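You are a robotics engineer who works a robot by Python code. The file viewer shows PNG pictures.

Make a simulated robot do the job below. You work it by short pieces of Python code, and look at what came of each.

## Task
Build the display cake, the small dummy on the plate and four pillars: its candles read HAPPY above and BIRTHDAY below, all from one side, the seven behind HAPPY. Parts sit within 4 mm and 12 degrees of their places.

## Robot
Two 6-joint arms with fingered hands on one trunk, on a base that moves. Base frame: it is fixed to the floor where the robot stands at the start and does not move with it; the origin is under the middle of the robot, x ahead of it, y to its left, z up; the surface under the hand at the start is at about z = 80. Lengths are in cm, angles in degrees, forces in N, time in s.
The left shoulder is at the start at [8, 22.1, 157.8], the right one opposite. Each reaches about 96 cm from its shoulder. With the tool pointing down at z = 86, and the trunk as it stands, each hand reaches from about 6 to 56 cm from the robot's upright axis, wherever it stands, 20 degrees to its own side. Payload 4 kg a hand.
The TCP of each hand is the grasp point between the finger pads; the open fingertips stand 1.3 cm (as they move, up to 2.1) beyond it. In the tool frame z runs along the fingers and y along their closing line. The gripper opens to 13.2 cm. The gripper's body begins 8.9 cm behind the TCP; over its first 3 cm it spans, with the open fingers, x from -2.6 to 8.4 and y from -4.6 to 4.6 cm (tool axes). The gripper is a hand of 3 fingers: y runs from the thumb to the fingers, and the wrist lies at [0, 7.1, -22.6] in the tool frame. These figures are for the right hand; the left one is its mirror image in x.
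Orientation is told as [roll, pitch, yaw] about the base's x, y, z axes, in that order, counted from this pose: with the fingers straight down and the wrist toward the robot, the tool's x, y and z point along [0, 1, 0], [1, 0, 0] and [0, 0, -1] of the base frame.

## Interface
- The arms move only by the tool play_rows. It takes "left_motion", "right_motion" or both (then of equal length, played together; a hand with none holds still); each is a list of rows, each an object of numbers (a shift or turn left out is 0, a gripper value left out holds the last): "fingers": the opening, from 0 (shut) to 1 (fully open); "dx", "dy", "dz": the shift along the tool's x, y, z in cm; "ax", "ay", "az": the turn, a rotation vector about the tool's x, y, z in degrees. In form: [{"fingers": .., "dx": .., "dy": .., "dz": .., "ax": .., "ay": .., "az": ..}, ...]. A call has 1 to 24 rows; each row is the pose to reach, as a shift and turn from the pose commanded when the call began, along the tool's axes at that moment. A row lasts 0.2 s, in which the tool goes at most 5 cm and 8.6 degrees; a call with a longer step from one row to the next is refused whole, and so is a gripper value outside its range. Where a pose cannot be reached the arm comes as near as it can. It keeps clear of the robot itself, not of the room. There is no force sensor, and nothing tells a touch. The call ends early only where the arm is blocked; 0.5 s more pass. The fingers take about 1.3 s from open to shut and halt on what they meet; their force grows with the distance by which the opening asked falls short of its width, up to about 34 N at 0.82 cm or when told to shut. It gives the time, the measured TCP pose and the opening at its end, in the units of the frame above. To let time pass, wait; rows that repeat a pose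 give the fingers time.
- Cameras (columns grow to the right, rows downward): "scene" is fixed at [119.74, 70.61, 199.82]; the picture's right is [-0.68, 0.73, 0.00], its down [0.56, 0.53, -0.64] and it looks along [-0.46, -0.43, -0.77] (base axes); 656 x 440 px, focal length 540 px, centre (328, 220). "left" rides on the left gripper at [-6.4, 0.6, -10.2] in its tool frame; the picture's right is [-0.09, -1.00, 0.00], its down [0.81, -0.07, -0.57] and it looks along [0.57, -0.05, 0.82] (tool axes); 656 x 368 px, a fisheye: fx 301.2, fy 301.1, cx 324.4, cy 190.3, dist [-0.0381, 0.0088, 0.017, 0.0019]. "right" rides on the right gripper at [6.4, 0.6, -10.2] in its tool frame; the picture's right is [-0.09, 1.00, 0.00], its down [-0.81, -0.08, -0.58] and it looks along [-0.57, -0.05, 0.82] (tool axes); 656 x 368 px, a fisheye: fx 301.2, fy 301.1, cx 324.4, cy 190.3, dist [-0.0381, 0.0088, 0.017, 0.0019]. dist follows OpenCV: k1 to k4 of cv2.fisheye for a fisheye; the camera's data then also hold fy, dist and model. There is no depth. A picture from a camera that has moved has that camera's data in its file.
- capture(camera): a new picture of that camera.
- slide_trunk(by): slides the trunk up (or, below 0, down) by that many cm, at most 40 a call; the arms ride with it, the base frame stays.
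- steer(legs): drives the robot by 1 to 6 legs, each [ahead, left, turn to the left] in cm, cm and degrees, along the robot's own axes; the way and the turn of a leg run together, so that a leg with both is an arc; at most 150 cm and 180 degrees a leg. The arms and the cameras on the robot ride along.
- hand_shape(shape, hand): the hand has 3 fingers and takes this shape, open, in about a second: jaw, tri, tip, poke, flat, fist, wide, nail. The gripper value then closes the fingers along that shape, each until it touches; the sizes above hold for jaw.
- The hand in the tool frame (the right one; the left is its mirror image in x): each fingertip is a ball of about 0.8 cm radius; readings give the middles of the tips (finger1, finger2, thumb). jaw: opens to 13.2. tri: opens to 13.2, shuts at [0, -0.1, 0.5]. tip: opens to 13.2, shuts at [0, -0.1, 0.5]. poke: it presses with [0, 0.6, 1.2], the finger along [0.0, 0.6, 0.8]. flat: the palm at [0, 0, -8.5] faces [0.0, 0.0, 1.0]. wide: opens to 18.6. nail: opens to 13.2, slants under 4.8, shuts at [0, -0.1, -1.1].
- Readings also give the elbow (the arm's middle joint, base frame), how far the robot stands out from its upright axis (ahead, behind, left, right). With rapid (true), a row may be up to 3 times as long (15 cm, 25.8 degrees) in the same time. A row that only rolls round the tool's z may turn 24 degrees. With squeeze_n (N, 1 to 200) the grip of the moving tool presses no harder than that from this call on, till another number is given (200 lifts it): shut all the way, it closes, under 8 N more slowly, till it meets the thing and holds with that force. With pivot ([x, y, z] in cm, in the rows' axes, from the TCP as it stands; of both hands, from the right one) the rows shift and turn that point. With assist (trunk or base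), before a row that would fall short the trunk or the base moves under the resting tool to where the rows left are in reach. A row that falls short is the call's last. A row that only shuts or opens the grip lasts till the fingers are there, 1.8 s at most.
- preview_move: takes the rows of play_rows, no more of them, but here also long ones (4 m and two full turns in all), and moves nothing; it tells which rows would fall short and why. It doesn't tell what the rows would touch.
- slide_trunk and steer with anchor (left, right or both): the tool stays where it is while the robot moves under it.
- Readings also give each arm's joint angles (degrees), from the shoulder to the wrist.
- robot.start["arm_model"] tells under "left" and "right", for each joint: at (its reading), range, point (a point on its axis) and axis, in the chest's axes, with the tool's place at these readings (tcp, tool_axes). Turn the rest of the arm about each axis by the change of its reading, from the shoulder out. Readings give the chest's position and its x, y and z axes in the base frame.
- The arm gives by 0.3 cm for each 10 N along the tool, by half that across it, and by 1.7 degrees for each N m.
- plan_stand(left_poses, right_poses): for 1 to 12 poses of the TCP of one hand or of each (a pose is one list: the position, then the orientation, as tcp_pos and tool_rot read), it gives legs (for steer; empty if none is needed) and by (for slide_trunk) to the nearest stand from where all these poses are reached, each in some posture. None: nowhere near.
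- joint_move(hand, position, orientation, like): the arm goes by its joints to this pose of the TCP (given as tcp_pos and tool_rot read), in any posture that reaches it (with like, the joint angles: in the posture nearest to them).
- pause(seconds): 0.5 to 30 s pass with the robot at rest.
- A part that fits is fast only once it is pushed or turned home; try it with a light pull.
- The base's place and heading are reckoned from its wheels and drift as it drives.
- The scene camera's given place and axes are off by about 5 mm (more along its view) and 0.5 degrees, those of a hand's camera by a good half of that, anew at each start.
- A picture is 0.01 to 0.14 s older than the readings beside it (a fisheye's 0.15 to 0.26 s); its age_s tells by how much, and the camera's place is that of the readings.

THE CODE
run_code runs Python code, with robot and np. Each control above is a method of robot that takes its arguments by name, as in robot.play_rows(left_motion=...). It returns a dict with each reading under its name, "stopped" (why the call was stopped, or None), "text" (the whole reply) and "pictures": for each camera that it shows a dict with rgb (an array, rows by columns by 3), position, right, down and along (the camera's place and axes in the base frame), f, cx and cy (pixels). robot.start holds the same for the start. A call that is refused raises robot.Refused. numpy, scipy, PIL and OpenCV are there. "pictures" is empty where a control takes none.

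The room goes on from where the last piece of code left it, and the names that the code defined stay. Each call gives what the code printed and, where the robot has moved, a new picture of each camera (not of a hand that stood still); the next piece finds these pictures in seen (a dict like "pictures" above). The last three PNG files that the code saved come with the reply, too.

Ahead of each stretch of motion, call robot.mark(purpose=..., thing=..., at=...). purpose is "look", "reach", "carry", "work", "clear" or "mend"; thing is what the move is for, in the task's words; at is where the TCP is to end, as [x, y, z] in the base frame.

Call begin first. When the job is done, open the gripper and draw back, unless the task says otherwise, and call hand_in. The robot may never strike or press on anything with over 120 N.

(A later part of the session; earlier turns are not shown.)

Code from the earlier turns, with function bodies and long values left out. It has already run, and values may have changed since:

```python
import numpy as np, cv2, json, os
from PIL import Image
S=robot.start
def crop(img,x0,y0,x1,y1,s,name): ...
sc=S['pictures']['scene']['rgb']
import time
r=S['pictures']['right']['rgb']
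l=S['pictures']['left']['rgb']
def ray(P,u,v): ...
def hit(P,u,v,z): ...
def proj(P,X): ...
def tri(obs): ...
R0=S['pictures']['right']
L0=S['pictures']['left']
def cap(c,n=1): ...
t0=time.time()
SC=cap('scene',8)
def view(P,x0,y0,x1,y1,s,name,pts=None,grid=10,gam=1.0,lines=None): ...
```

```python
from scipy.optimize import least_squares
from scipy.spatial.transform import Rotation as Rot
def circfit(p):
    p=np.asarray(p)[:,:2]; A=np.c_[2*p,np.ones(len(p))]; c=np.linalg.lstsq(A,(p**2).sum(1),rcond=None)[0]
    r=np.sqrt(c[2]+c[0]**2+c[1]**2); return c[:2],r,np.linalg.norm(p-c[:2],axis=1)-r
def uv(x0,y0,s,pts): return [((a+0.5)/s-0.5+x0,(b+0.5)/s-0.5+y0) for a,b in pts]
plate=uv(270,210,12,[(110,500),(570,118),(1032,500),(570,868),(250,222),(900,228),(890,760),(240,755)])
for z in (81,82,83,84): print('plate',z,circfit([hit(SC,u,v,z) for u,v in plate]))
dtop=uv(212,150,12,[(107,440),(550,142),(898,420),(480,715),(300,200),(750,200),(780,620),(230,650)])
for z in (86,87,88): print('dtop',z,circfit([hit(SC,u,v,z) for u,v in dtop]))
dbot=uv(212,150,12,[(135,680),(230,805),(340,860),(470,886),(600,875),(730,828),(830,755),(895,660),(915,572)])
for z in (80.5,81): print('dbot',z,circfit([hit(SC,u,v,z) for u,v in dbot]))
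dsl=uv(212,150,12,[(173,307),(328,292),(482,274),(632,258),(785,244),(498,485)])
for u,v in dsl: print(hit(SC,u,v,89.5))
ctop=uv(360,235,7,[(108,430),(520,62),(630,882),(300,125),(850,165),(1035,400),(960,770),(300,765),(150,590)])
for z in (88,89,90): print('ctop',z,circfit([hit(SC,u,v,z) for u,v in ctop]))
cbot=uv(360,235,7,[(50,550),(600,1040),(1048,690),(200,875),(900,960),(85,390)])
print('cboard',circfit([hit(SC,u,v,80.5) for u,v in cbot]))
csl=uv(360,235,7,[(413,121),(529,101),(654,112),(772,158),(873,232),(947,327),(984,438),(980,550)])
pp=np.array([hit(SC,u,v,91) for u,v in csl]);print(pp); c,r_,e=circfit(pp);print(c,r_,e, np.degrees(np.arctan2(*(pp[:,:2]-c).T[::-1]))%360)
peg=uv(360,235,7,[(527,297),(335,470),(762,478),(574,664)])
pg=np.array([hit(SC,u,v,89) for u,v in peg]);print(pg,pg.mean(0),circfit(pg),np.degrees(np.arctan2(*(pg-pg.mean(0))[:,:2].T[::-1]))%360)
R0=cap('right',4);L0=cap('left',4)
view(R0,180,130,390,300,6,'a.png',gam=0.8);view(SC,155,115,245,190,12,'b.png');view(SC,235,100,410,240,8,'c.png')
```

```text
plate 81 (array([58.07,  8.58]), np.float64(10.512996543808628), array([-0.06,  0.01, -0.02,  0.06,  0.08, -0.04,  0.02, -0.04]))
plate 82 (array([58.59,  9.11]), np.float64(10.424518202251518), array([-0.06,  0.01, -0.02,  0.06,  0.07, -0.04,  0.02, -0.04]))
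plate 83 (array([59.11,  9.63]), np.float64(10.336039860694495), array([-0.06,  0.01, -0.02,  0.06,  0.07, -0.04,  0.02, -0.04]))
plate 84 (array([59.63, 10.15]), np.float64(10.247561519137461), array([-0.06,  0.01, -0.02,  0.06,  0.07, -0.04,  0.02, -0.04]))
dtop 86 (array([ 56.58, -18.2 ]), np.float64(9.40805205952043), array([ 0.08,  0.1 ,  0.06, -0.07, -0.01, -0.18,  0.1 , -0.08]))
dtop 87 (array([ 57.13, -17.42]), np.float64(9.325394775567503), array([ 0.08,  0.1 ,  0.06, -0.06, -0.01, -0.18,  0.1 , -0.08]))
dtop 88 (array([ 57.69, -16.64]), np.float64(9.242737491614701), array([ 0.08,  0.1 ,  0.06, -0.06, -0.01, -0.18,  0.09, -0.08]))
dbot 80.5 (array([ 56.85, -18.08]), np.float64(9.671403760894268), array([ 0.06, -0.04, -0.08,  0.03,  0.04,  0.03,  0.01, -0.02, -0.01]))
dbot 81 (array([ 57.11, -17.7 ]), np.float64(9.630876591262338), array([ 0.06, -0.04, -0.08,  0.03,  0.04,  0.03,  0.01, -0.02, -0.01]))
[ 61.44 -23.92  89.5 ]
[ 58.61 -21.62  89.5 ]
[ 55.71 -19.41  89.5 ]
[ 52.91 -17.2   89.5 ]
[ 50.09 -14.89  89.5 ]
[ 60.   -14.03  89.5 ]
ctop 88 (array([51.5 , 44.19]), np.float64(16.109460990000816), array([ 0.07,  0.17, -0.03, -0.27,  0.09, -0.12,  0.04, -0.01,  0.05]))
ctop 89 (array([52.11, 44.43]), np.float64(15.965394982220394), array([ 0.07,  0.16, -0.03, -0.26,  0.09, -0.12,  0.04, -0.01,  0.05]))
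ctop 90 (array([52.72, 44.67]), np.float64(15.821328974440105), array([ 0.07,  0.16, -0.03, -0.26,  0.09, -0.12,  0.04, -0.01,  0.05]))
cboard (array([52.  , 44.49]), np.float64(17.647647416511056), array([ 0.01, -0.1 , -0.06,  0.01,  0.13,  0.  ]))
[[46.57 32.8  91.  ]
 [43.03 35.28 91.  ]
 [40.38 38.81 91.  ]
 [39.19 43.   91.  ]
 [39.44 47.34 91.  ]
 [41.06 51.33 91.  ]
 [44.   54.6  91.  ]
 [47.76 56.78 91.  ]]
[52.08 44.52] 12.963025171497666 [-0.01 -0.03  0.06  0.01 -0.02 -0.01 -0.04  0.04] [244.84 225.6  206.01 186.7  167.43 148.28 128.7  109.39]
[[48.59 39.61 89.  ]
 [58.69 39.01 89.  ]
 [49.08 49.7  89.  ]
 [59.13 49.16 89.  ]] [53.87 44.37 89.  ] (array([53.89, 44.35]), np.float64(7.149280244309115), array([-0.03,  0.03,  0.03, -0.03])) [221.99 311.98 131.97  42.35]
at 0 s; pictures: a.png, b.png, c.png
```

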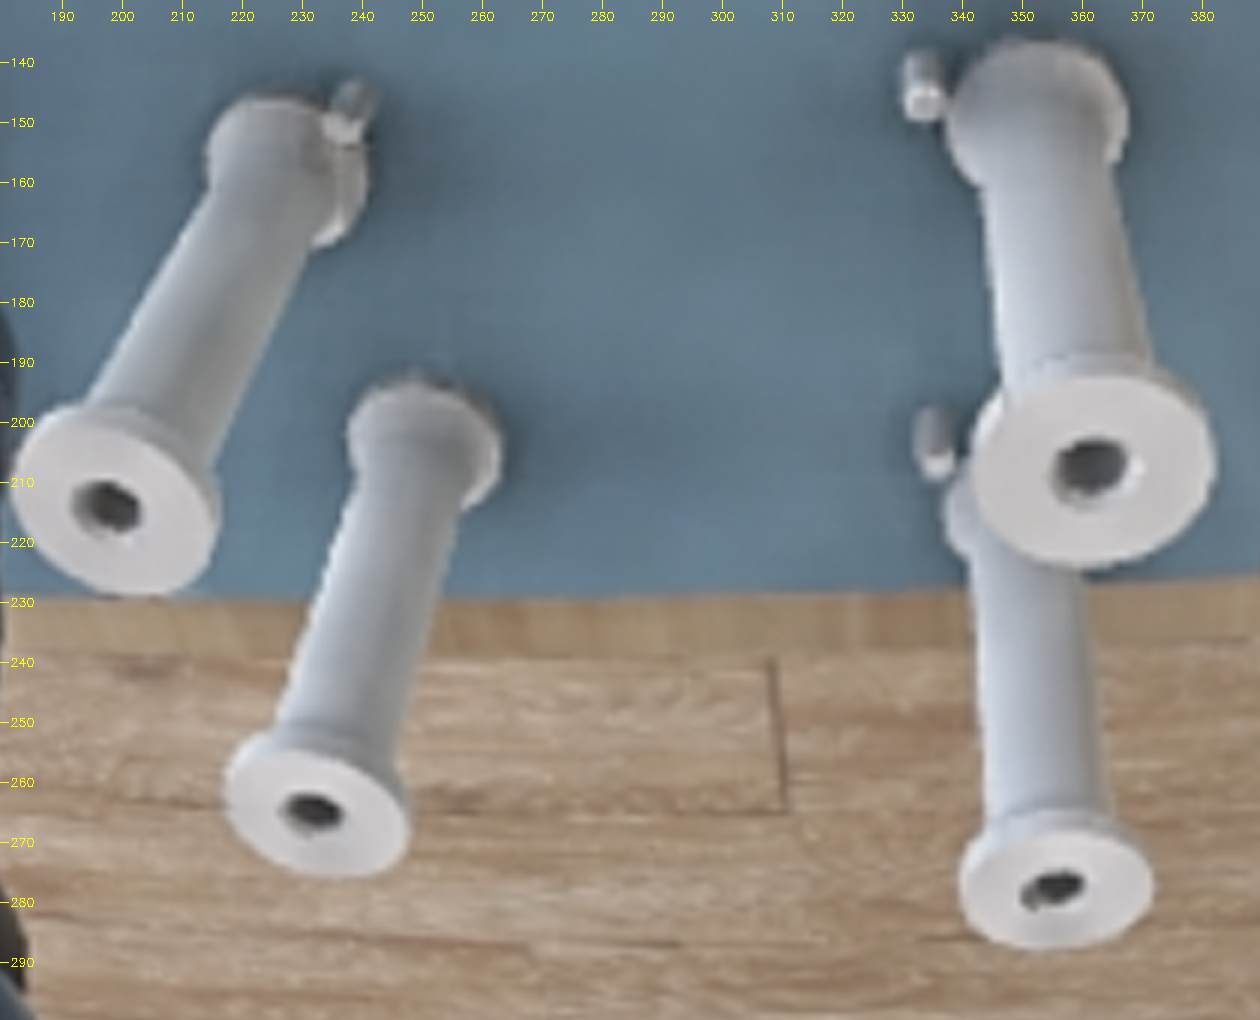

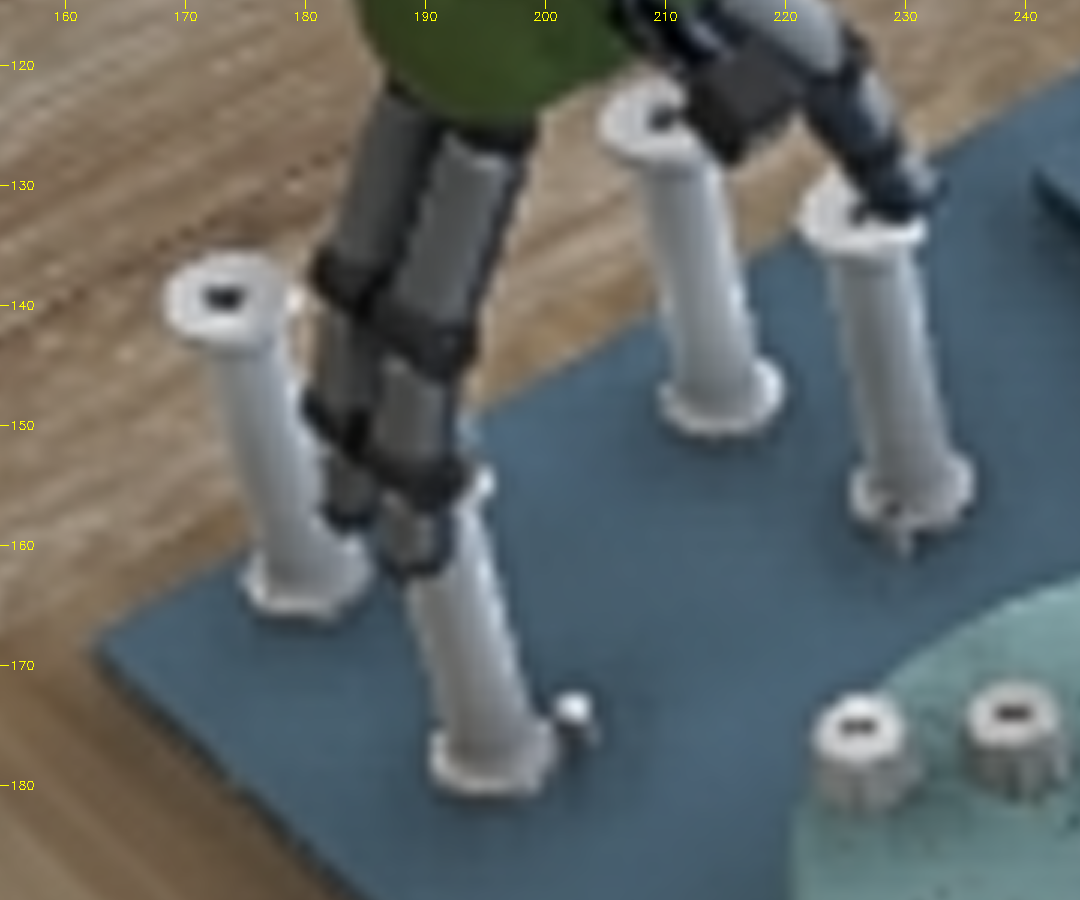

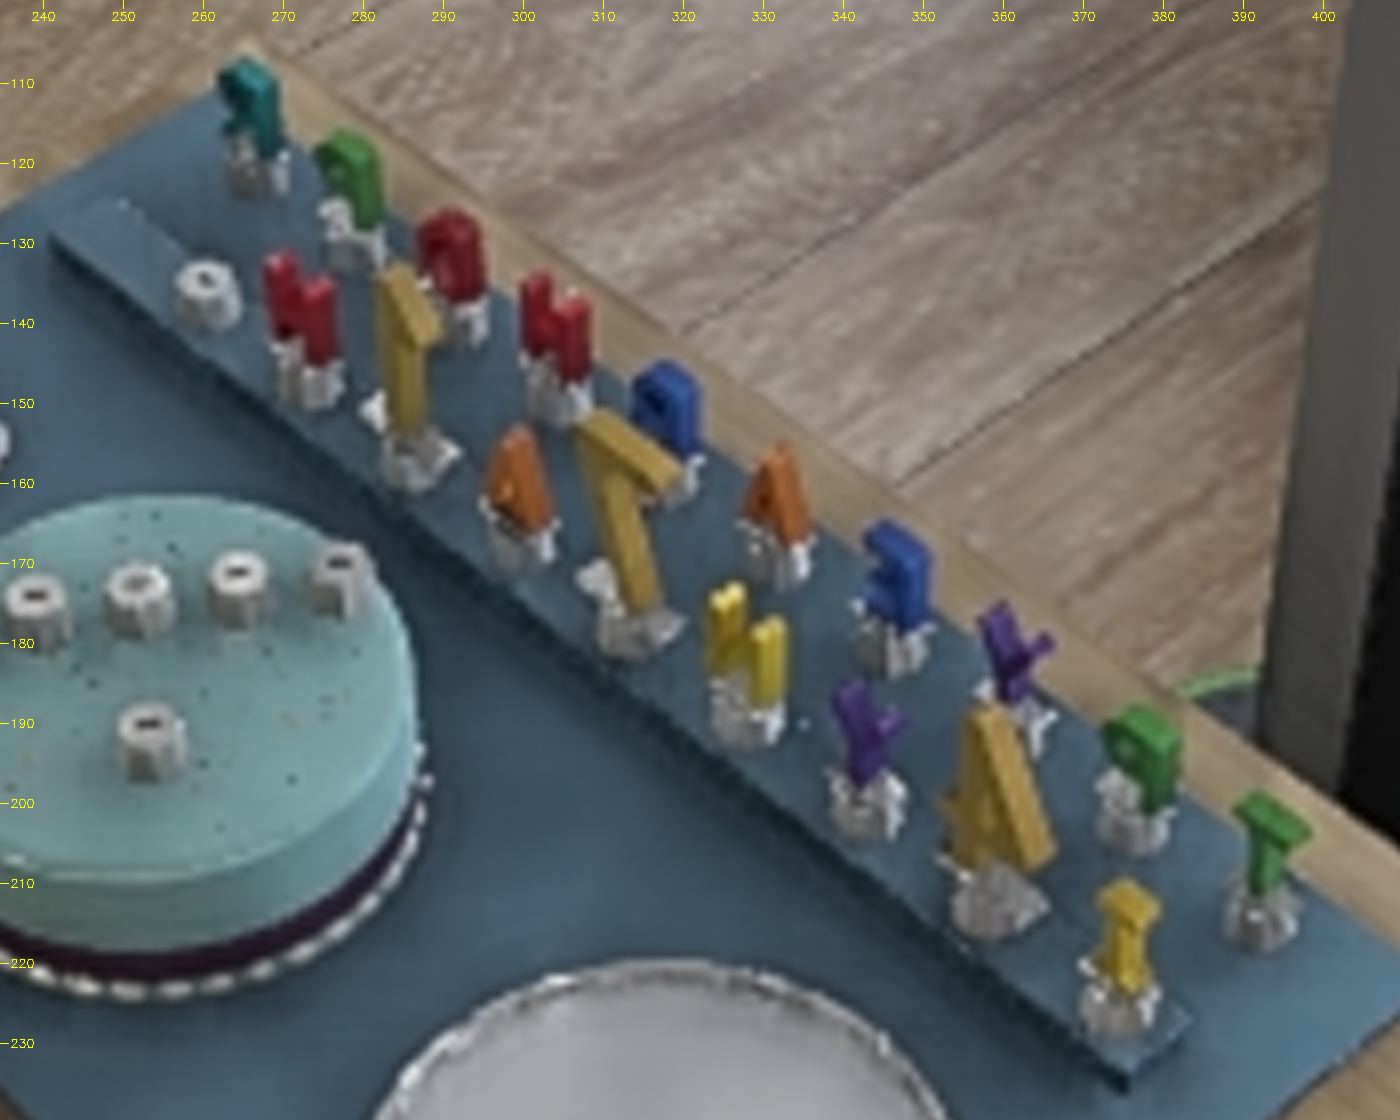

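```python
AM=S['arm_model']
R0T=np.array([[0,1,0],[1,0,0],[0,0,-1.]]).T  # columns = tool axes
def rpy2R(rpy): return Rot.from_euler('xyz',rpy,degrees=True).as_matrix()@R0T
def R2rpy(R): return Rot.from_matrix(R@R0T.T).as_euler('xyz',degrees=True)
def rod(a,t):
    K=np.array([[0,-a[2],a[1]],[a[2],0,-a[0]],[-a[1],a[0],0]]); return np.eye(3)+np.sin(t)*K+(1-np.cos(t))*K@K
JI=[0,1,3,4,5,6]
KM={}
for h in ('left','right'):
    m=AM[h]; ax=np.array(m['axis'])[JI]; ax/=np.linalg.norm(ax,axis=1)[:,None]
    U,_,V=np.linalg.svd(np.array(m['tool_axes']).T)
    KM[h]=dict(ax=ax,pt=np.array(m['point'])[JI],at=np.array(m['at'])[JI],rng=np.array(m['range'])[JI],tcp=np.array(m['tcp']),R=U@V)
def fk(h,q,full=False):
    k=KM[h];R=np.eye(3);t=np.zeros(3);ps=[];axs=[]
    for i in range(6):
        ps.append(R@k['pt'][i]+t);axs.append(R@k['ax'][i])
        Ri=rod(k['ax'][i],np.radians(q[i]-k['at'][i])); t=R@(k['pt'][i]-Ri@k['pt'][i])+t; R=R@Ri
    p=R@k['tcp']+t
    if full: return p,R@k['R'],np.array(ps),np.array(axs)
    return p,R@k['R']
def ik(h,p,R,q0,it=40,clip=True):
    q=np.array(q0,float);rng=KM[h]['rng']
    for _ in range(it):
        a,B,ps,axs=fk(h,q,True)
        e=np.r_[p-a,20*Rot.from_matrix(R@B.T).as_rotvec()]
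        if np.linalg.norm(e)<1e-2: break
        J=np.vstack([np.cross(axs,a-ps).T,20*axs.T])
        dq=np.degrees(J.T@np.linalg.solve(J@J.T+0.5*np.eye(6),e)); m=np.abs(dq).max()
        if m>25: dq*=25/m
        q=q+dq
        if clip: q=np.clip(q,rng[:,0],rng[:,1])
    return q,np.linalg.norm(e)
def margin(h,q):
    r=KM[h]['rng']; return np.minimum(q-r[:,0],r[:,1]-q)
print(fk('right',KM['right']['at']))
# rack
near=uv(235,100,8,[(258,178),(358,250),(460,325),(558,402),(668,482),(778,565),(892,652),(1010,735),(1134,830),(1261,926)])
far=uv(235,100,8,[(208,306),(308,385),(413,468),(521,548),(632,632),(747,725),(868,816),(990,912),(1117,1012)])
print(np.array([hit(SC,u,v,80.8) for u,v in near]));print(np.array([hit(SC,u,v,82.3) for u,v in far]))
print('empty',tri([(SC,260.3,134.4),(R0,130.3,165.5)]))
print('H tops',tri([(SC,269.8,132),(R0,92,141)]),tri([(SC,274.6,135),(R0,86,121)]))
print('R top',tri([(SC,265.5,107.5),(R0,94,221)]))
print('1 top',tri([(SC,284,133.5),(R0,34,89)]))
print('column',hit(SC,392,190,0),hit(SC,470,235,5),hit(SC,452,213,5))
for yaw in range(-180,180,30):
  row=[]
  for r_ in (20,30,40,50,60,68):
    best=None
    p=np.array([7.5+r_,-22.2,90-135.]);R=rpy2R([0,0,yaw])
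    for q0 in ([0,0,80,0,-80,0],[0,0,80,0,-60,120],[0,0,80,0,-60,-120],[0,0,80,60,-60,90],[0,0,80,-60,-60,-90],[0,0,80,150,60,0],[0,0,80,-150,60,0]):
        q,e=ik('right',p,R,q0)
        if e<0.05 and (best is None or margin('right',q).min()>margin('right',best).min()): best=q
    row.append('--' if best is None else str(np.round(best).astype(int).tolist()))
  print(yaw,' '.join(row))
```

```text
(array([ 61.21, -28.57, -58.8 ]), array([[-0.  ,  1.  ,  0.01],
       [ 1.  , -0.  ,  0.  ],
       [ 0.  ,  0.01, -1.  ]]))
[[ 31.38 -40.58  80.8 ]
 [ 31.63 -34.24  80.8 ]
 [ 31.94 -27.9   80.8 ]
 [ 32.43 -21.8   80.8 ]
 [ 32.71 -15.44  80.8 ]
 [ 33.09  -9.18  80.8 ]
 [ 33.51  -2.88  80.8 ]
 [ 33.67   3.18  80.8 ]
 [ 34.11   9.57  80.8 ]
 [ 34.51  15.85  80.8 ]]
[[ 39.2  -34.86  82.3 ]
 [ 39.62 -28.54  82.3 ]
 [ 40.03 -22.13  82.3 ]
 [ 40.25 -15.96  82.3 ]
 [ 40.52  -9.77  82.3 ]
 [ 41.02  -3.38  82.3 ]
 [ 41.28   2.88  82.3 ]
 [ 41.67   9.1   82.3 ]
 [ 42.08  15.34  82.3 ]]
empty (array([ 40.3 , -33.42,  85.1 ]), [array([-0.1,  0.6]), array([-1.1,  1.2])])
H tops (array([ 40.45, -28.35,  89.17]), [array([-0.1,  0.7]), array([-1.5,  1.9])]) (array([ 40.29, -26.44,  88.92]), [array([-0.2,  1. ]), array([-2.3,  2.5])])
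R top (array([ 32.46, -38.91,  87.9 ]), [array([0.4, 1.2]), array([-0.6,  3.1])])
1 top (array([ 40.55, -21.6 ,  93.  ]), [array([-0.,  0.]), array([-0.1,  0.2])])
column [-36.23 -31.83   0.  ] [-34.96  14.26   5.  ] [-40.23   0.66   5.  ]
-180 -- -- -- -- -- --
-150 -- [8, -17, 138, 24, -88, 148] [6, -1, 123, 22, -88, 150] [5, 13, 106, 21, -85, 150] [4, 27, 84, 21, -77, 148] [3, 41, 60, 22, -68, 145]
-120 [21, -29, 146, -139, 105, -65] [13, -12, 134, 39, -105, 123] [10, 3, 119, -142, 102, -55] [8, 17, 100, 37, -98, 124] [6, 32, 76, 36, -90, 120] [5, 48, 48, 36, -79, 113]
-90 -- -- -- [8, 22, 92, 44, -114, 101] [7, 38, 65, 41, -105, 94] [6, 62, 20, -140, 88, -100]
-60 -- -- -- -- -- --
-30 -- -- -- -- -- --
0 -- -- -- -- -- --
30 -- -- -- -- -- --
60 -- -- -- -- -- --
90 -- -- -- [-8, 22, 92, -44, -114, -101] [-7, 38, 65, -41, -105, -94] [-6, 62, 20, 140, 88, 100]
120 [-20, -29, 146, -41, -105, -115] [-13, -12, 134, -39, -104, -123] [-10, 3, 119, 142, 102, 55] [-8, 17, 100, -37, -98, -124] [-6, 32, 76, -36, -90, -120] [-5, 48, 48, -37, -79, -113]
150 -- [-8, -17, 138, -24, -88, -148] [-6, -1, 123, -22, -88, -150] [-5, 13, 106, -22, -85, -150] [-4, 28, 84, -21, -77, -148] [-3, 41, 60, -22, -68, -145]
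at 0 s; pictures: none, as the robot has not moved
```

```python
def sub_ang(a,u,v):
    u=u-a*(a@u);v=v-a*(a@v); return np.degrees(np.arctan2(a@np.cross(u,v),u@v))
def wrap(a): return (np.asarray(a)+180)%360-180
for h in KM:
    k=KM[h]; k['w_tool']=k['R'].T@(k['pt'][4]-k['tcp']); k['a6_tool']=k['R'].T@k['ax'][5]
    k['L1']=np.linalg.norm(k['pt'][2]-k['pt'][1]);k['L2']=np.linalg.norm(k['pt'][4]-k['pt'][2])
    k['e0']=np.degrees(np.arccos((k['pt'][2]-k['pt'][1])@(k['pt'][4]-k['pt'][2])/k['L1']/k['L2']))
    print(h,k['w_tool'],k['a6_tool'],k['L1'],k['L2'],k['e0'])
def aik(h,p,R):
    "both wrist branches, chest frame"
    k=KM[h];ax=k['ax'];s=k['pt'][1];w=p+R@k['w_tool'];d=np.linalg.norm(w-s)
    c=(d*d-k['L1']**2-k['L2']**2)/(2*k['L1']*k['L2'])
    if abs(c)>1: return []
    d3=np.degrees(np.arccos(c))-k['e0']; R3=rod(ax[2],np.radians(d3))
    w1=k['pt'][2]+R3@(k['pt'][4]-k['pt'][2])-s
    d0=sub_ang(ax[0],k['pt'][4]-s,w-s); Ra=rod(ax[0],np.radians(d0))
    d1=sub_ang(ax[1],w1,Ra.T@(w-s)); Rb=Ra@rod(ax[1],np.radians(d1))@R3
    M=Rb.T@R@k['R'].T; t=M@ax[5]
    b=np.degrees(np.arccos(np.clip(t@ax[3],-1,1))); b0=sub_ang(ax[4],ax[3],ax[5])
    out=[]
    for sg in (np.sign(b0),-np.sign(b0)):
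        d5=sg*b-b0; R5=rod(ax[4],np.radians(d5)); d4=sub_ang(ax[3],R5@ax[5],t)
        N=(rod(ax[3],np.radians(d4))@R5).T@M; d6=sub_ang(ax[5],ax[4],N@ax[4])
        out.append(wrap(k['at']+np.array([d0,d1,d3,d4,d5,d6])))
    return out
def toolR(yaw,beta=0,h='right'):
    "beta>0 lowers the camera side"
    s=1 if h=='right' else -1
    return rpy2R([0,0,yaw])@rod(np.array([0,1.,0]),np.radians(-s*beta))
print((toolR(0,20)@np.array([6.4,.6,-10.2])),(toolR(0,20,'left')@np.array([-6.4,.6,-10.2])))
def qs(h,p,R,st):
    bx,by,psi,cz=st; Rz=rod(np.array([0,0,1.]),np.radians(psi))
    return aik(h,Rz.T@(np.array(p)-[bx+.75,by+.15,cz]),Rz.T@R)
def best(h,p,R,st):
    o=qs(h,p,R,st)
    if not o: return -99,None
    m=[min(margin(h,q).min(),q[2]-20) for q in o];i=int(np.argmax(m));return m[i],o[i]
print(qs('right',S['right_tcp_pos'],rpy2R(S['right_tool_rot']),(-.29,0,0,157.59)))
for beta in (0,15,-15):
 for dz in (-70,-62,-50,-40,-30):
  print('beta',beta,'dz',dz)
  for r_ in (22,30,38,46,54,62,70):
    s=''
    for yaw in range(0,360,10):
        m,q=best('right',[8.2+r_,-22,157.6+dz],toolR(yaw,beta),(0,0,0,157.6))
        s+='#' if m>8 else '+' if m>2 else '.'
    print('   ',r_,s)
```

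```text
left [  0.     7.06 -22.56] [ 0.    0.64 -0.77] 37.69120985057391 34.4118773100219 41.13135695170871
right [  0.     7.08 -22.55] [ 0.   -0.64  0.77] 37.68899706810995 34.416035506722736 20.54307921978552
[0.6 9.5 7.4] [ 0.6 -9.5  7.4]
[array([   5.91,   45.23,   29.03,   -4.3 , -114.31,   -6.33]), array([  5.91,  45.23,  29.03, 175.7 , 114.32, 173.67])]
beta 0 dz -70
    22 .....+############.############+....
    30 .....+############.############+....
    38 ...+++############.############+++..
    46 ##################.#################
    54 ..........########.########.........
    62 ....................................
    70 ....................................
beta 0 dz -62
    22 ........+#########.#########+.......
    30 .......+##########.##########+......
    38 .......+#########+.+#########+......
    46 ......+##########+.+##########+.....
    54 ....+############+.+############+...
    62 ...........+######.######+..........
    70 ....................................
beta 0 dz -50
    22 ..........+####+++.++++###+.........
    30 ..........+######+.+######+.........
    38 ..........+######+.+######+.........
    46 .........+#######+.+#######+........
    54 ........+########+.+########+.......
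    62 ......###########+.+###########.....
    70 .............####+.+####............
beta 0 dz -40
    22 ....................................
    30 ............+++++...+++++...........
    38 ............+####...####+...........
    46 ...........+#####...#####+..........
    54 ..........+######...######+.........
    62 ........++#######+.+#######++.......
    70 ..........#######+.+#######.........
beta 0 dz -30
    22 ....................................
    30 ....................................
    38 ....................................
    46 ..............+++...+++.............
    54 ............++##+...+##++...........
    62 ..........++#####...#####++.........
    70 .........########...########........
beta 15 dz -70
    22 ....++##########.############++.....
    30 ....+###########++###########++.....
    38 ...++############.#############++...
    46 .################.##########........
    54 ......+##########.####+.............
    62 .............+++....................
    70 ....................................
beta 15 dz -62
    22 ......+#########.+#########+........
    30 ......+#########+.#########+........
    38 ......+##########.+########++.......
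    46 .....+###########.+##########+......
    54 ..++#############.+#######+.........
    62 ........#########.+##+..............
    70 ....................................
beta 15 dz -50
    22 .........##+++++++######+...........
    30 ........+########.+#####+...........
    38 ........+########.+######+..........
    46 ........+########..#######+.........
    54 .......+#########..########+........
    62 .....+###########..#######..........
    70 ........+########.+#+...............
beta 15 dz -40
    22 ....................................
    30 ..........++......+++#+.............
    38 ..........+######++###++............
    46 .........+#######+.+###++...........
    54 .........+#######+.+#####+..........
    62 .......++########+.+#######++.......
    70 ......###########+.+###.............
beta 15 dz -30
    22 ....................................
    30 ....................................
    38 ..............++++++................
    46 ............++###+.#++..............
    54 ...........+#####+.+##++............
    62 .........+#######+.+#####+..........
    70 .......+#########+.+####............
beta -15 dz -70
    22 ......++############.##########++...
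    30 ......++###########++###########+...
    38 ....++#############.############++..
    46 .........##########.################
    54 ..............+####.##########+.....
    62 .....................+++............
    70 ....................................
beta -15 dz -62
    22 .........+#########+.#########+.....
    30 .........+#########.+#########+.....
    38 ........++########+.##########+.....
    46 .......+##########+.###########+....
    54 ..........+#######+.#############++.
    62 ...............+##+.#########+......
    70 ....................................
beta -15 dz -50
    22 ............+######+++++++##........
    30 ............+#####+.########+.......
    38 ...........+######+.########+.......
    46 ..........+#######..########+.......
    54 .........+########..#########+......
    62 ...........#######..###########+....
    70 ................+#+.########+.......
beta -15 dz -40
    22 ....................................
    30 ..............+#+++.......+.........
    38 .............++###++######+.........
    46 ............++###+.+#######+........
    54 ...........+#####+.+#######+........
    62 ........++#######+.+########++......
    70 ..............###+.+###########.....
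beta -15 dz -30
    22 ....................................
    30 ....................................
    38 .................++++++.............
    46 ...............++#.+###++...........
    54 .............++##+.+#####+..........
    62 ...........+#####+.+#######+........
    70 .............####+.+#########+......
at 0 s; pictures: none, as the robot has not moved
```

```python
from scipy.spatial.transform import Slerp
ST={k:v for k,v in S.items() if k!='pictures'}
def upd(o):
    for k,v in o.items():
        if k!='pictures': ST[k]=v
    if o.get('stopped'): print('STOPPED:',o['stopped'],o['text'][:600])
    return o
def pose(h): return np.array(ST[h+'_tcp_pos'],float),rpy2R(ST[h+'_tool_rot'])
def chest():
    U,_,V=np.linalg.svd(np.array(ST['chest axes']).T); return np.array(ST['chest position'],float),U@V
def qnow(h): return np.array(ST[h+'_joint angles'],float)[JI]
def fkw(h,q):
    c,C=chest();p,R=fk(h,q);return c+C@p,C@R
def ikw(h,p,R,near=None,dz=0):
    c,C=chest();o=aik(h,C.T@(np.array(p)-c-[0,0,dz]),C.T@R)
    return o[0] if o else None
CMD={h:(np.array(ST[h+'_tcp_pos'],float),rpy2R([0,0,0])) for h in ('left','right')}
def rv(R): return Rot.from_matrix(R).as_rotvec(degrees=True)
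def jseg(h,A,B,n=40):
    qa=ikw(h,*A);qb=ikw(h,*B)
    return [A]+[fkw(h,qa+(qb-qa)*t) for t in np.linspace(0,1,n+1)[1:-1]]+[B]
def lseg(A,B,n=20):
    w=rv(B[1]@A[1].T)
    return [(A[0]+(np.array(B[0])-A[0])*t,Rot.from_rotvec(w*t,degrees=True).as_matrix()@A[1]) for t in np.linspace(0,1,n+1)]
def plen(path,vl,va):
    return np.r_[0,np.cumsum([max(np.linalg.norm(b[0]-a[0])/vl,np.linalg.norm(rv(b[1]@a[1].T))/va,1e-9) for a,b in zip(path[:-1],path[1:])])]
def smooth(path,k):
    "round the corners"
    P=np.array([p for p,_ in path],float);Q=Rot.from_matrix([R for _,R in path]).as_quat()
    for i in range(1,len(Q)):
        if Q[i]@Q[i-1]<0:Q[i]*=-1
    for _ in range(k):
        P[1:-1]=.25*P[:-2]+.5*P[1:-1]+.25*P[2:];Q[1:-1]=.25*Q[:-2]+.5*Q[1:-1]+.25*Q[2:]
    return list(zip(P,Rot.from_quat(Q).as_matrix()))
def sample(path,vl=4.5,va=8.0,n=None,ease=1):
    s=plen(path,vl,va);L=s[-1]
    if n is None: n=max(1,int(np.ceil(L+(ease if L>1.2 else 0))))
    v=np.ones(n)
    if ease and n>2: v[0]=v[-1]=0.5
    t=np.cumsum(v)/v.sum()*L
    sl=Slerp(s,Rot.from_matrix([R for _,R in path]));P=np.array([p for p,_ in path])
    return [(np.array([np.interp(x,s,P[:,j]) for j in range(3)]),sl(min(x,s[-1])).as_matrix()) for x in t]
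def torows(h,poses,f=None,ref=None):
    p0,R0_=ref if ref is not None else CMD[h];rows=[]
    for i,(p,R) in enumerate(poses):
        d=R0_.T@(p-p0);a=rv(R0_.T@R)
        r=dict(dx=float(d[0]),dy=float(d[1]),dz=float(d[2]),ax=float(a[0]),ay=float(a[1]),az=float(a[2]))
        if f is not None: r['fingers']=float(f[i] if np.ndim(f) else f)
        rows.append(r)
    return rows
def show(h,poses,step=1,dz=0):
    for i,(p,R) in enumerate(poses):
        if i%step and i!=len(poses)-1: continue
        q=ikw(h,p,R,dz=dz); print(i,p,R2rpy(R).round(0),None if q is None else (q.round(0),round(margin(h,q).min(),1)))
def play(left=None,right=None,fl=None,fr=None,**kw):
    D={h:(x,f) for h,x,f in (('left',left,fl),('right',right,fr)) if x is not None}
    n=max(len(x) for x,_ in D.values());o=None
    for h,(x,f) in list(D.items()):
        if f is not None and np.ndim(f): f=list(f)+[f[-1]]*(n-len(f))
        D[h]=(list(x)+[x[-1]]*(n-len(x)),f)
    nc=int(np.ceil(n/24));m=int(np.ceil(n/nc))
    for i in range(0,n,m):
        a={h+'_motion':torows(h,x[i:i+m],f[i:i+m] if np.ndim(f) else f) for h,(x,f) in D.items()}
        o=upd(robot.play_rows(**a,**kw))
        for h,(x,f) in D.items(): CMD[h]=x[i:i+m][-1]
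        if o['stopped']: break
    for h in D:
        p,R=pose(h);print(h,'t',ST['t'],'at',p,ST[h+'_tool_rot'],'err',p-CMD[h][0],rv(R@CMD[h][1].T),'gap',ST[h+'_finger_gap'],'q',qnow(h).round(0),'chest',ST['chest position'])
    return o
RK=176.7
A=CMD['right'];B=(np.array([31.9,-33.6,95.]),toolR(RK,18))
pa=sample(jseg('right',A,B));show('right',pa)
print(robot.preview_move(right_motion=torows('right',pa[:24]))['text'])
```

```text
0 [ 61.68 -29.3   97.87] [-1. -1. -4.] (array([   7.,   44.,   31.,   -3., -114.,   -3.]), np.float64(1.5))
1 [ 61.24 -31.18  96.53] [ -3.  -4. -11.] (array([   9.,   41.,   35.,   -1., -112.,    3.]), np.float64(3.4))
2 [ 60.58 -32.99  95.34] [ -4.  -7. -18.] (array([  11.,   38.,   38.,    1., -110.,    9.]), np.float64(5.2))
3 [ 59.72 -34.71  94.27] [ -5.  -9. -25.] (array([  12.,   35.,   42.,    3., -108.,   16.]), np.float64(7.1))
4 [ 58.66 -36.31  93.33] [ -6. -11. -33.] (array([  14.,   32.,   45.,    5., -106.,   22.]), np.float64(9.0))
5 [ 57.41 -37.76  92.5 ] [ -6. -14. -41.] (array([  16.,   29.,   49.,    7., -104.,   28.]), np.float64(10.8))
6 [ 56.01 -39.06  91.76] [ -6. -15. -48.] (array([  18.,   27.,   52.,    9., -102.,   34.]), np.float64(12.6))
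7 [ 54.47 -40.2   91.12] [ -6. -17. -56.] (array([  19.,   24.,   55.,   10., -101.,   40.]), np.float64(14.4))
8 [ 52.81 -41.13  90.58] [ -5. -18. -64.] (array([ 21.,  21.,  59.,  12., -99.,  46.]), np.float64(16.2))
9 [ 51.06 -41.87  90.11] [ -4. -18. -73.] (array([ 23.,  18.,  62.,  14., -97.,  51.]), np.float64(18.0))
10 [ 49.26 -42.42  89.73] [ -4. -19. -81.] (array([ 25.,  16.,  65.,  16., -95.,  57.]), np.float64(19.8))
11 [ 47.43 -42.74  89.44] [ -3. -19. -89.] (array([ 26.,  13.,  69.,  18., -93.,  63.]), np.float64(21.5))
12 [ 45.6  -42.87  89.23] [ -2. -18. -97.] (array([ 28.,  10.,  72.,  20., -92.,  69.]), np.float64(23.3))
13 [ 43.79 -42.79  89.1 ] [  -2.  -17. -105.] (array([ 30.,   7.,  75.,  22., -90.,  75.]), np.float64(25.1))
14 [ 42.04 -42.51  89.07] [  -1.  -16. -113.] (array([ 32.,   5.,  78.,  23., -88.,  81.]), np.float64(26.8))
15 [ 40.37 -42.06  89.14] [  -2.  -15. -121.] (array([ 33.,   2.,  82.,  25., -86.,  86.]), np.float64(28.6))
16 [ 38.81 -41.44  89.31] [  -2.  -13. -129.] (array([ 35.,  -1.,  85.,  27., -85.,  92.]), np.float64(30.3))
17 [ 37.37 -40.66  89.61] [  -3.  -11. -136.] (array([ 37.,  -3.,  88.,  29., -83.,  98.]), np.float64(32.0))
18 [ 36.07 -39.76  90.02] [  -4.   -9. -144.] (array([ 38.,  -6.,  91.,  31., -81., 103.]), np.float64(33.8))
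19 [ 34.93 -38.75  90.58] [  -6.   -8. -151.] (array([ 40.,  -9.,  95.,  33., -80., 109.]), np.float64(35.5))
20 [ 33.96 -37.66  91.28] [  -8.   -6. -158.] (array([ 42., -11.,  98.,  34., -78., 115.]), np.float64(37.2))
21 [ 33.15 -36.52  92.12] [ -10.   -4. -166.] (array([ 43., -14., 101.,  36., -76., 121.]), np.float64(39.0))
22 [ 32.53 -35.35  93.15] [ -13.   -2. -173.] (array([ 45., -17., 104.,  38., -74., 126.]), np.float64(40.7))
23 [ 32.07 -34.17  94.33] [ -16.   -1. -180.] (array([ 47., -19., 107.,  40., -73., 132.]), np.float64(39.6))
24 [ 31.9 -33.6  95. ] [-18.   0. 177.] (array([ 48., -21., 109.,  41., -72., 135.]), np.float64(37.1))
every row is in reach
right fingertips at the last pose, as now bent (base frame): [[24.5, -35.3, 93.7], [24.5, -33.0, 94.4], [39.4, -34.2, 94.0]]
at 0 s; pictures: scene
```

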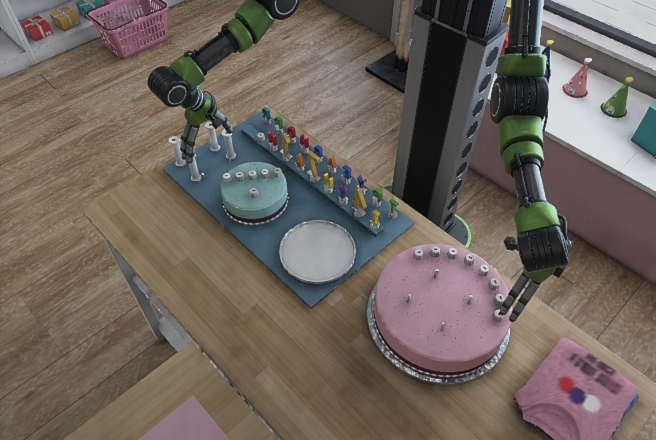

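```python
def hseg(h,A,B,n=40):
    "straight positions, orientations as the joints would give them"
    J=jseg(h,A,B,n)
    return [(np.array(A[0])+(np.array(B[0])-A[0])*t,j[1]) for t,j in zip(np.linspace(0,1,n+1),J)]
def minmarg(h,poses,dz=0):
    m=[]
    for p,R in poses:
        q=ikw(h,p,R,dz=dz); m.append(-99 if q is None else margin(h,q).min())
    return round(min(m),1),int(np.argmin(m))
W=(np.array([50.,-25.,98.]),toolR(-100,-12))
path=hseg('right',CMD['right'],W)
path=[(p+np.array([1.,0,-0.6])*np.sin(np.pi*t)*2.5,R) for (p,R),t in zip(path,np.linspace(0,1,len(path)))]
pa=sample(path);show('right',pa)
print(robot.preview_move(right_motion=torows('right',pa))['text'])
```

```text
0 [ 61.68 -28.22  98.41] [-1. -2. -3.] (array([   6.,   42.,   36.,   -2., -116.,   -3.]), np.float64(-0.9))
1 [ 61.37 -27.98  98.03] [ -1.  -5. -10.] (array([   6.,   36.,   45.,    1., -117.,    4.]), np.float64(-1.5))
2 [ 61.03 -27.74  97.69] [ -1.  -9. -16.] (array([   6.,   32.,   52.,    5., -116.,   12.]), np.float64(-0.7))
3 [ 60.62 -27.5   97.38] [ -1. -11. -24.] (array([   6.,   29.,   58.,    8., -114.,   19.]), np.float64(0.8))
4 [ 60.12 -27.26  97.13] [  0. -14. -31.] (array([   7.,   26.,   63.,   12., -112.,   26.]), np.float64(2.8))
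5 [ 59.51 -27.02  96.94] [  2. -15. -38.] (array([   7.,   23.,   67.,   15., -110.,   33.]), np.float64(5.1))
6 [ 58.79 -26.78  96.83] [  4. -16. -46.] (array([   7.,   20.,   71.,   18., -107.,   40.]), np.float64(7.6))
7 [ 57.94 -26.54  96.79] [  6. -16. -54.] (array([   7.,   17.,   75.,   21., -105.,   47.]), np.float64(10.2))
8 [ 56.97 -26.31  96.82] [  8. -15. -62.] (array([   8.,   14.,   79.,   24., -102.,   53.]), np.float64(12.8))
9 [ 55.89 -26.07  96.93] [ 10. -14. -69.] (array([   9.,   11.,   83.,   27., -100.,   59.]), np.float64(15.5))
10 [ 54.7  -25.83  97.09] [ 11. -12. -77.] (array([  9.,   8.,  87.,  30., -97.,  65.]), np.float64(18.1))
11 [ 53.42 -25.59  97.31] [ 12.  -9. -84.] (array([ 10.,   6.,  90.,  33., -94.,  71.]), np.float64(20.7))
12 [ 52.08 -25.36  97.57] [ 13.  -6. -90.] (array([ 12.,   3.,  93.,  36., -92.,  76.]), np.float64(23.1))
13 [ 50.7  -25.12  97.85] [ 12.  -2. -97.] (array([ 13.,  -0.,  96.,  39., -89.,  81.]), np.float64(25.5))
14 [ 50. -25.  98.] [  12.    0. -100.] (array([ 14.,  -1.,  98.,  41., -88.,  83.]), np.float64(26.6))
right hand would fall short: row 2, 3, 4 (row 2: joint 5 at its end (1 is at the shoulder); short by 0.6 cm and 8.0 degrees; another posture of the arm reaches the last pose; with assist the robot looks for a place from which the rows are in reach)
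right fingertips at the last pose, as now bent (base frame): [[49.8, -32.6, 97.9], [47.5, -32.2, 97.4], [51.2, -17.8, 97.7]]
at 0 s; pictures: scene
```

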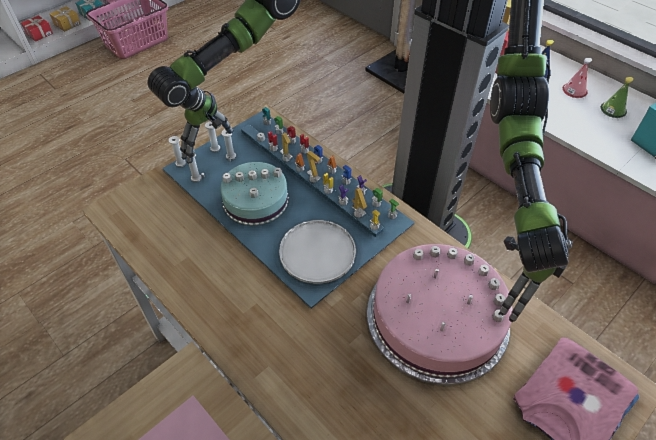

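```python
def fixw(h,path,m=7,ramp=4):
    out=[];n=len(path)
    m0=[min(m,115-abs(ikw(h,*path[i])[4])) for i in (0,-1)]
    for i,(p,R) in enumerate(path):
        mm=min(m,m0[0]+(m-m0[0])*i/ramp,m0[1]+(m-m0[1])*(n-1-i)/ramp)
        for _ in range(30):
            q=ikw(h,p,R)
            if q is None or abs(q[4])<=115-mm+0.05: break
            q[4]=np.sign(q[4])*(115-mm); R=fkw(h,q)[1]
        out.append((p,R))
    return out
def ok(left=None,right=None):
    good=True
    for h,x in (('left',left),('right',right)):
        if x is None: continue
        k=int(np.ceil(len(x)/24)); y=x[::-1][::k][::-1]
        t=robot.preview_move(**{h+'_motion':torows(h,y)})['text'].split('\n')[0]
        print(h,len(x),'rows',minmarg(h,x),t); good&=t.startswith('every row')
    return good
pa=sample(smooth(fixw('right',path,7,6),6));show('right',pa,2)
if ok(right=pa):
    robot.mark(purpose='reach',thing='candle P',at=[31.7,-34.2,86])
    o=play(right=pa,fr=np.linspace(1,0.25,len(pa)))
    print(o['text']); R1=cap('right',2)
    view(R1,0,0,656,368,2.2,'a.png',grid=50)
```

```text
0 [ 61.77 -28.3   98.54] [-0. -4. -1.] (array([   6.,   39.,   41.,   -4., -117.,   -5.]), np.float64(-1.5))
2 [ 61.52 -28.1   98.22] [ -1. -18.  -6.] (array([   6.,   25.,   65.,   -0., -113.,    1.]), np.float64(2.5))
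4 [ 60.88 -27.65  97.58] [  2. -23. -21.] (array([   6.,   20.,   72.,    6., -108.,   15.]), np.float64(6.8))
6 [ 59.78 -27.13  97.03] [  4. -19. -37.] (array([   7.,   21.,   70.,   14., -108.,   30.]), np.float64(6.9))
8 [ 58.12 -26.6   96.8 ] [  5. -16. -52.] (array([   7.,   17.,   74.,   20., -105.,   45.]), np.float64(9.5))
10 [ 56.05 -26.11  96.92] [  9. -14. -68.] (array([   8.,   12.,   82.,   27., -100.,   58.]), np.float64(15.0))
12 [ 53.52 -25.61  97.3 ] [ 12.  -9. -83.] (array([ 10.,   6.,  90.,  33., -95.,  70.]), np.float64(20.3))
14 [ 50.72 -25.12  97.85] [ 12.  -2. -97.] (array([ 13.,   0.,  96.,  39., -90.,  81.]), np.float64(25.4))
15 [ 50. -25.  98.] [  12.    0. -100.] (array([ 14.,  -1.,  98.,  41., -88.,  83.]), np.float64(26.6))
right 16 rows (np.float64(-1.5), 0) right hand would fall short: row 1, 2, 3, 4 (row 1: joint 5 at its end (1 is at the shoulder); short by 0.1 cm and 3.0 degrees; another posture of the arm reaches the last pose; with assist the robot looks for a place from which the rows are in reach)
at 0 s; pictures: scene
```

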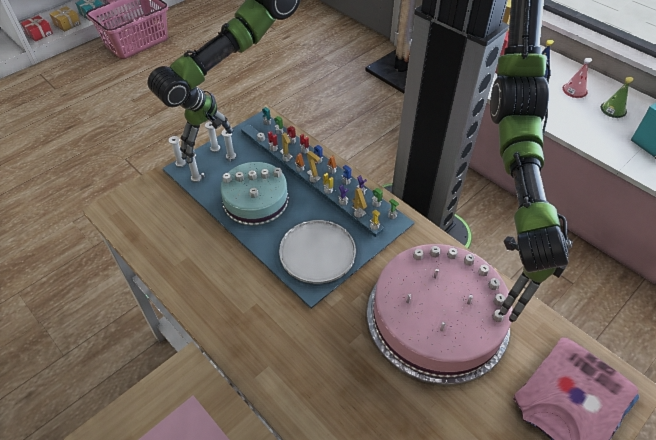

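```python
def wseg(h,pA,yA,bA,pB,yB,bB,pw=1.0,n=40):
    wt=KM[h]['w_tool'];wA=np.array(pA)+toolR(yA,bA,h)@wt;wB=np.array(pB)+toolR(yB,bB,h)@wt;out=[]
    for t in np.linspace(0,1,n+1):
        R=toolR(yA+(yB-yA)*t,bA+(bB-bA)*t,h);w=wA+(wB-wA)*t**pw;p=w-R@wt
        out.append((p,R))
    return out
path=wseg('right',CMD['right'][0],0,0,[50,-24,98],-100,-12,2.2)
path=[(p-np.array([0,0,1.2])*np.sin(np.pi*t**0.6),R) for (p,R),t in zip(path,np.linspace(0,1,len(path)))]
pa=sample(path);show('right',pa)
if ok(right=pa):
    robot.mark(purpose='reach',thing='candle P',at=[31.7,-34.2,86])
    o=play(right=pa,fr=np.linspace(1,0.25,len(pa)))
    print(o['text']); R1=cap('right',2)
    view(R1,0,0,656,368,2.2,'a.png',grid=50)
```

```text
0 [ 61.83 -27.69  98.09] [ 0. -0. -4.] (array([   6.,   46.,   27.,   -1., -113.,   -2.]), np.float64(2.2))
1 [ 61.86 -26.41  97.69] [  1.  -0. -12.] (array([   6.,   46.,   26.,    5., -112.,    5.]), np.float64(3.1))
2 [ 61.86 -25.2   97.49] [  2.  -0. -19.] (array([   6.,   44.,   29.,   11., -112.,   13.]), np.float64(3.0))
3 [ 61.78 -24.11  97.39] [  3.  -0. -27.] (array([   6.,   41.,   34.,   17., -112.,   21.]), np.float64(2.8))
4 [ 61.6  -23.15  97.36] [  4.  -0. -35.] (array([   6.,   38.,   40.,   22., -112.,   29.]), np.float64(3.0))
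5 [ 61.28 -22.38  97.38] [  5.  -0. -42.] (array([   7.,   34.,   47.,   27., -111.,   37.]), np.float64(4.0))
6 [ 60.77 -21.8   97.43] [  6.   0. -50.] (array([   7.,   31.,   53.,   32., -109.,   45.]), np.float64(5.6))
7 [ 60.03 -21.45  97.51] [  7.  -0. -58.] (array([   7.,   26.,   60.,   35., -107.,   52.]), np.float64(8.0))
8 [ 59.03 -21.34  97.6 ] [  8.  -0. -65.] (array([   8.,   22.,   67.,   38., -104.,   59.]), np.float64(10.8))
9 [ 57.71 -21.48  97.7 ] [  9.  -0. -73.] (array([   8.,   17.,   74.,   40., -101.,   66.]), np.float64(14.1))
10 [ 56.04 -21.88  97.8 ] [ 10.  -0. -81.] (array([  9.,  12.,  81.,  41., -97.,  72.]), np.float64(17.7))
11 [ 53.96 -22.54  97.89] [ 11.  -0. -88.] (array([ 10.,   7.,  88.,  41., -93.,  77.]), np.float64(21.6))
12 [ 51.44 -23.46  97.97] [ 12.  -0. -96.] (array([ 12.,   1.,  95.,  41., -89.,  82.]), np.float64(25.5))
13 [ 50. -24.  98.] [  12.    0. -100.] (array([ 13.,  -2.,  98.,  41., -87.,  84.]), np.float64(27.6))
right 14 rows (np.float64(2.2), 0) every row is in reach
right t 4.0 at [ 49.66 -23.98  98.25] [11.9, 0.0, -99.8] err [-0.34  0.02  0.25] [0.02 0.1  0.2 ] gap 3.24 q [ 13.  -2.  99.  41. -88.  84.] chest [0.37, -0.01, 157.72]
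t: 4.0
left_tcp_pos: [44.21, 59.3, 98.51]
left_tool_rot: [-0.1, 0.1, 0.0]
left_finger_gap: 13.2
left_shape: jaw
left_fingertips: [[-1.34, 7.49, 0.47], [1.25, 7.35, 0.51], [0.0, -7.5, 0.4]]
left_joint angles: [40.8, 32.1, 0.0, 52.8, -27.5, -114.6, -45.8]
left_elbow: [25.7, 37.2, 127.97]
right_tcp_pos: [49.66, -23.98, 98.25]
right_tool_rot: [11.9, 0.0, -99.8]
right_finger_gap: 3.24
right_shape: jaw
right_fingertips: [[1.18, 2.37, 0.44], [-1.21, 2.42, 0.45], [-0.02, -2.55, 0.4]]
right_joint angles: [13.1, -2.5, 0.0, 99.2, 40.7, -88.0, 84.1]
right_elbow: [10.02, -22.7, 120.1]
right joints allow a turn about the tool's z of: [70.0, -50.0]
trunk travel left (down, up): [-83.0, 1.0]
robot x, y, heading: [-0.29, -0.01, -0.0]
stands out: [58.0, 29.0, 65.0, 36.5]
chest position: [0.37, -0.01, 157.72]
chest axes: [[1.0, 0.0, -0.0021], [0.0, 1.0, -0.0009], [0.0021, 0.0009, 1.0]]
at 4 s; pictures: scene, right, a.png
```

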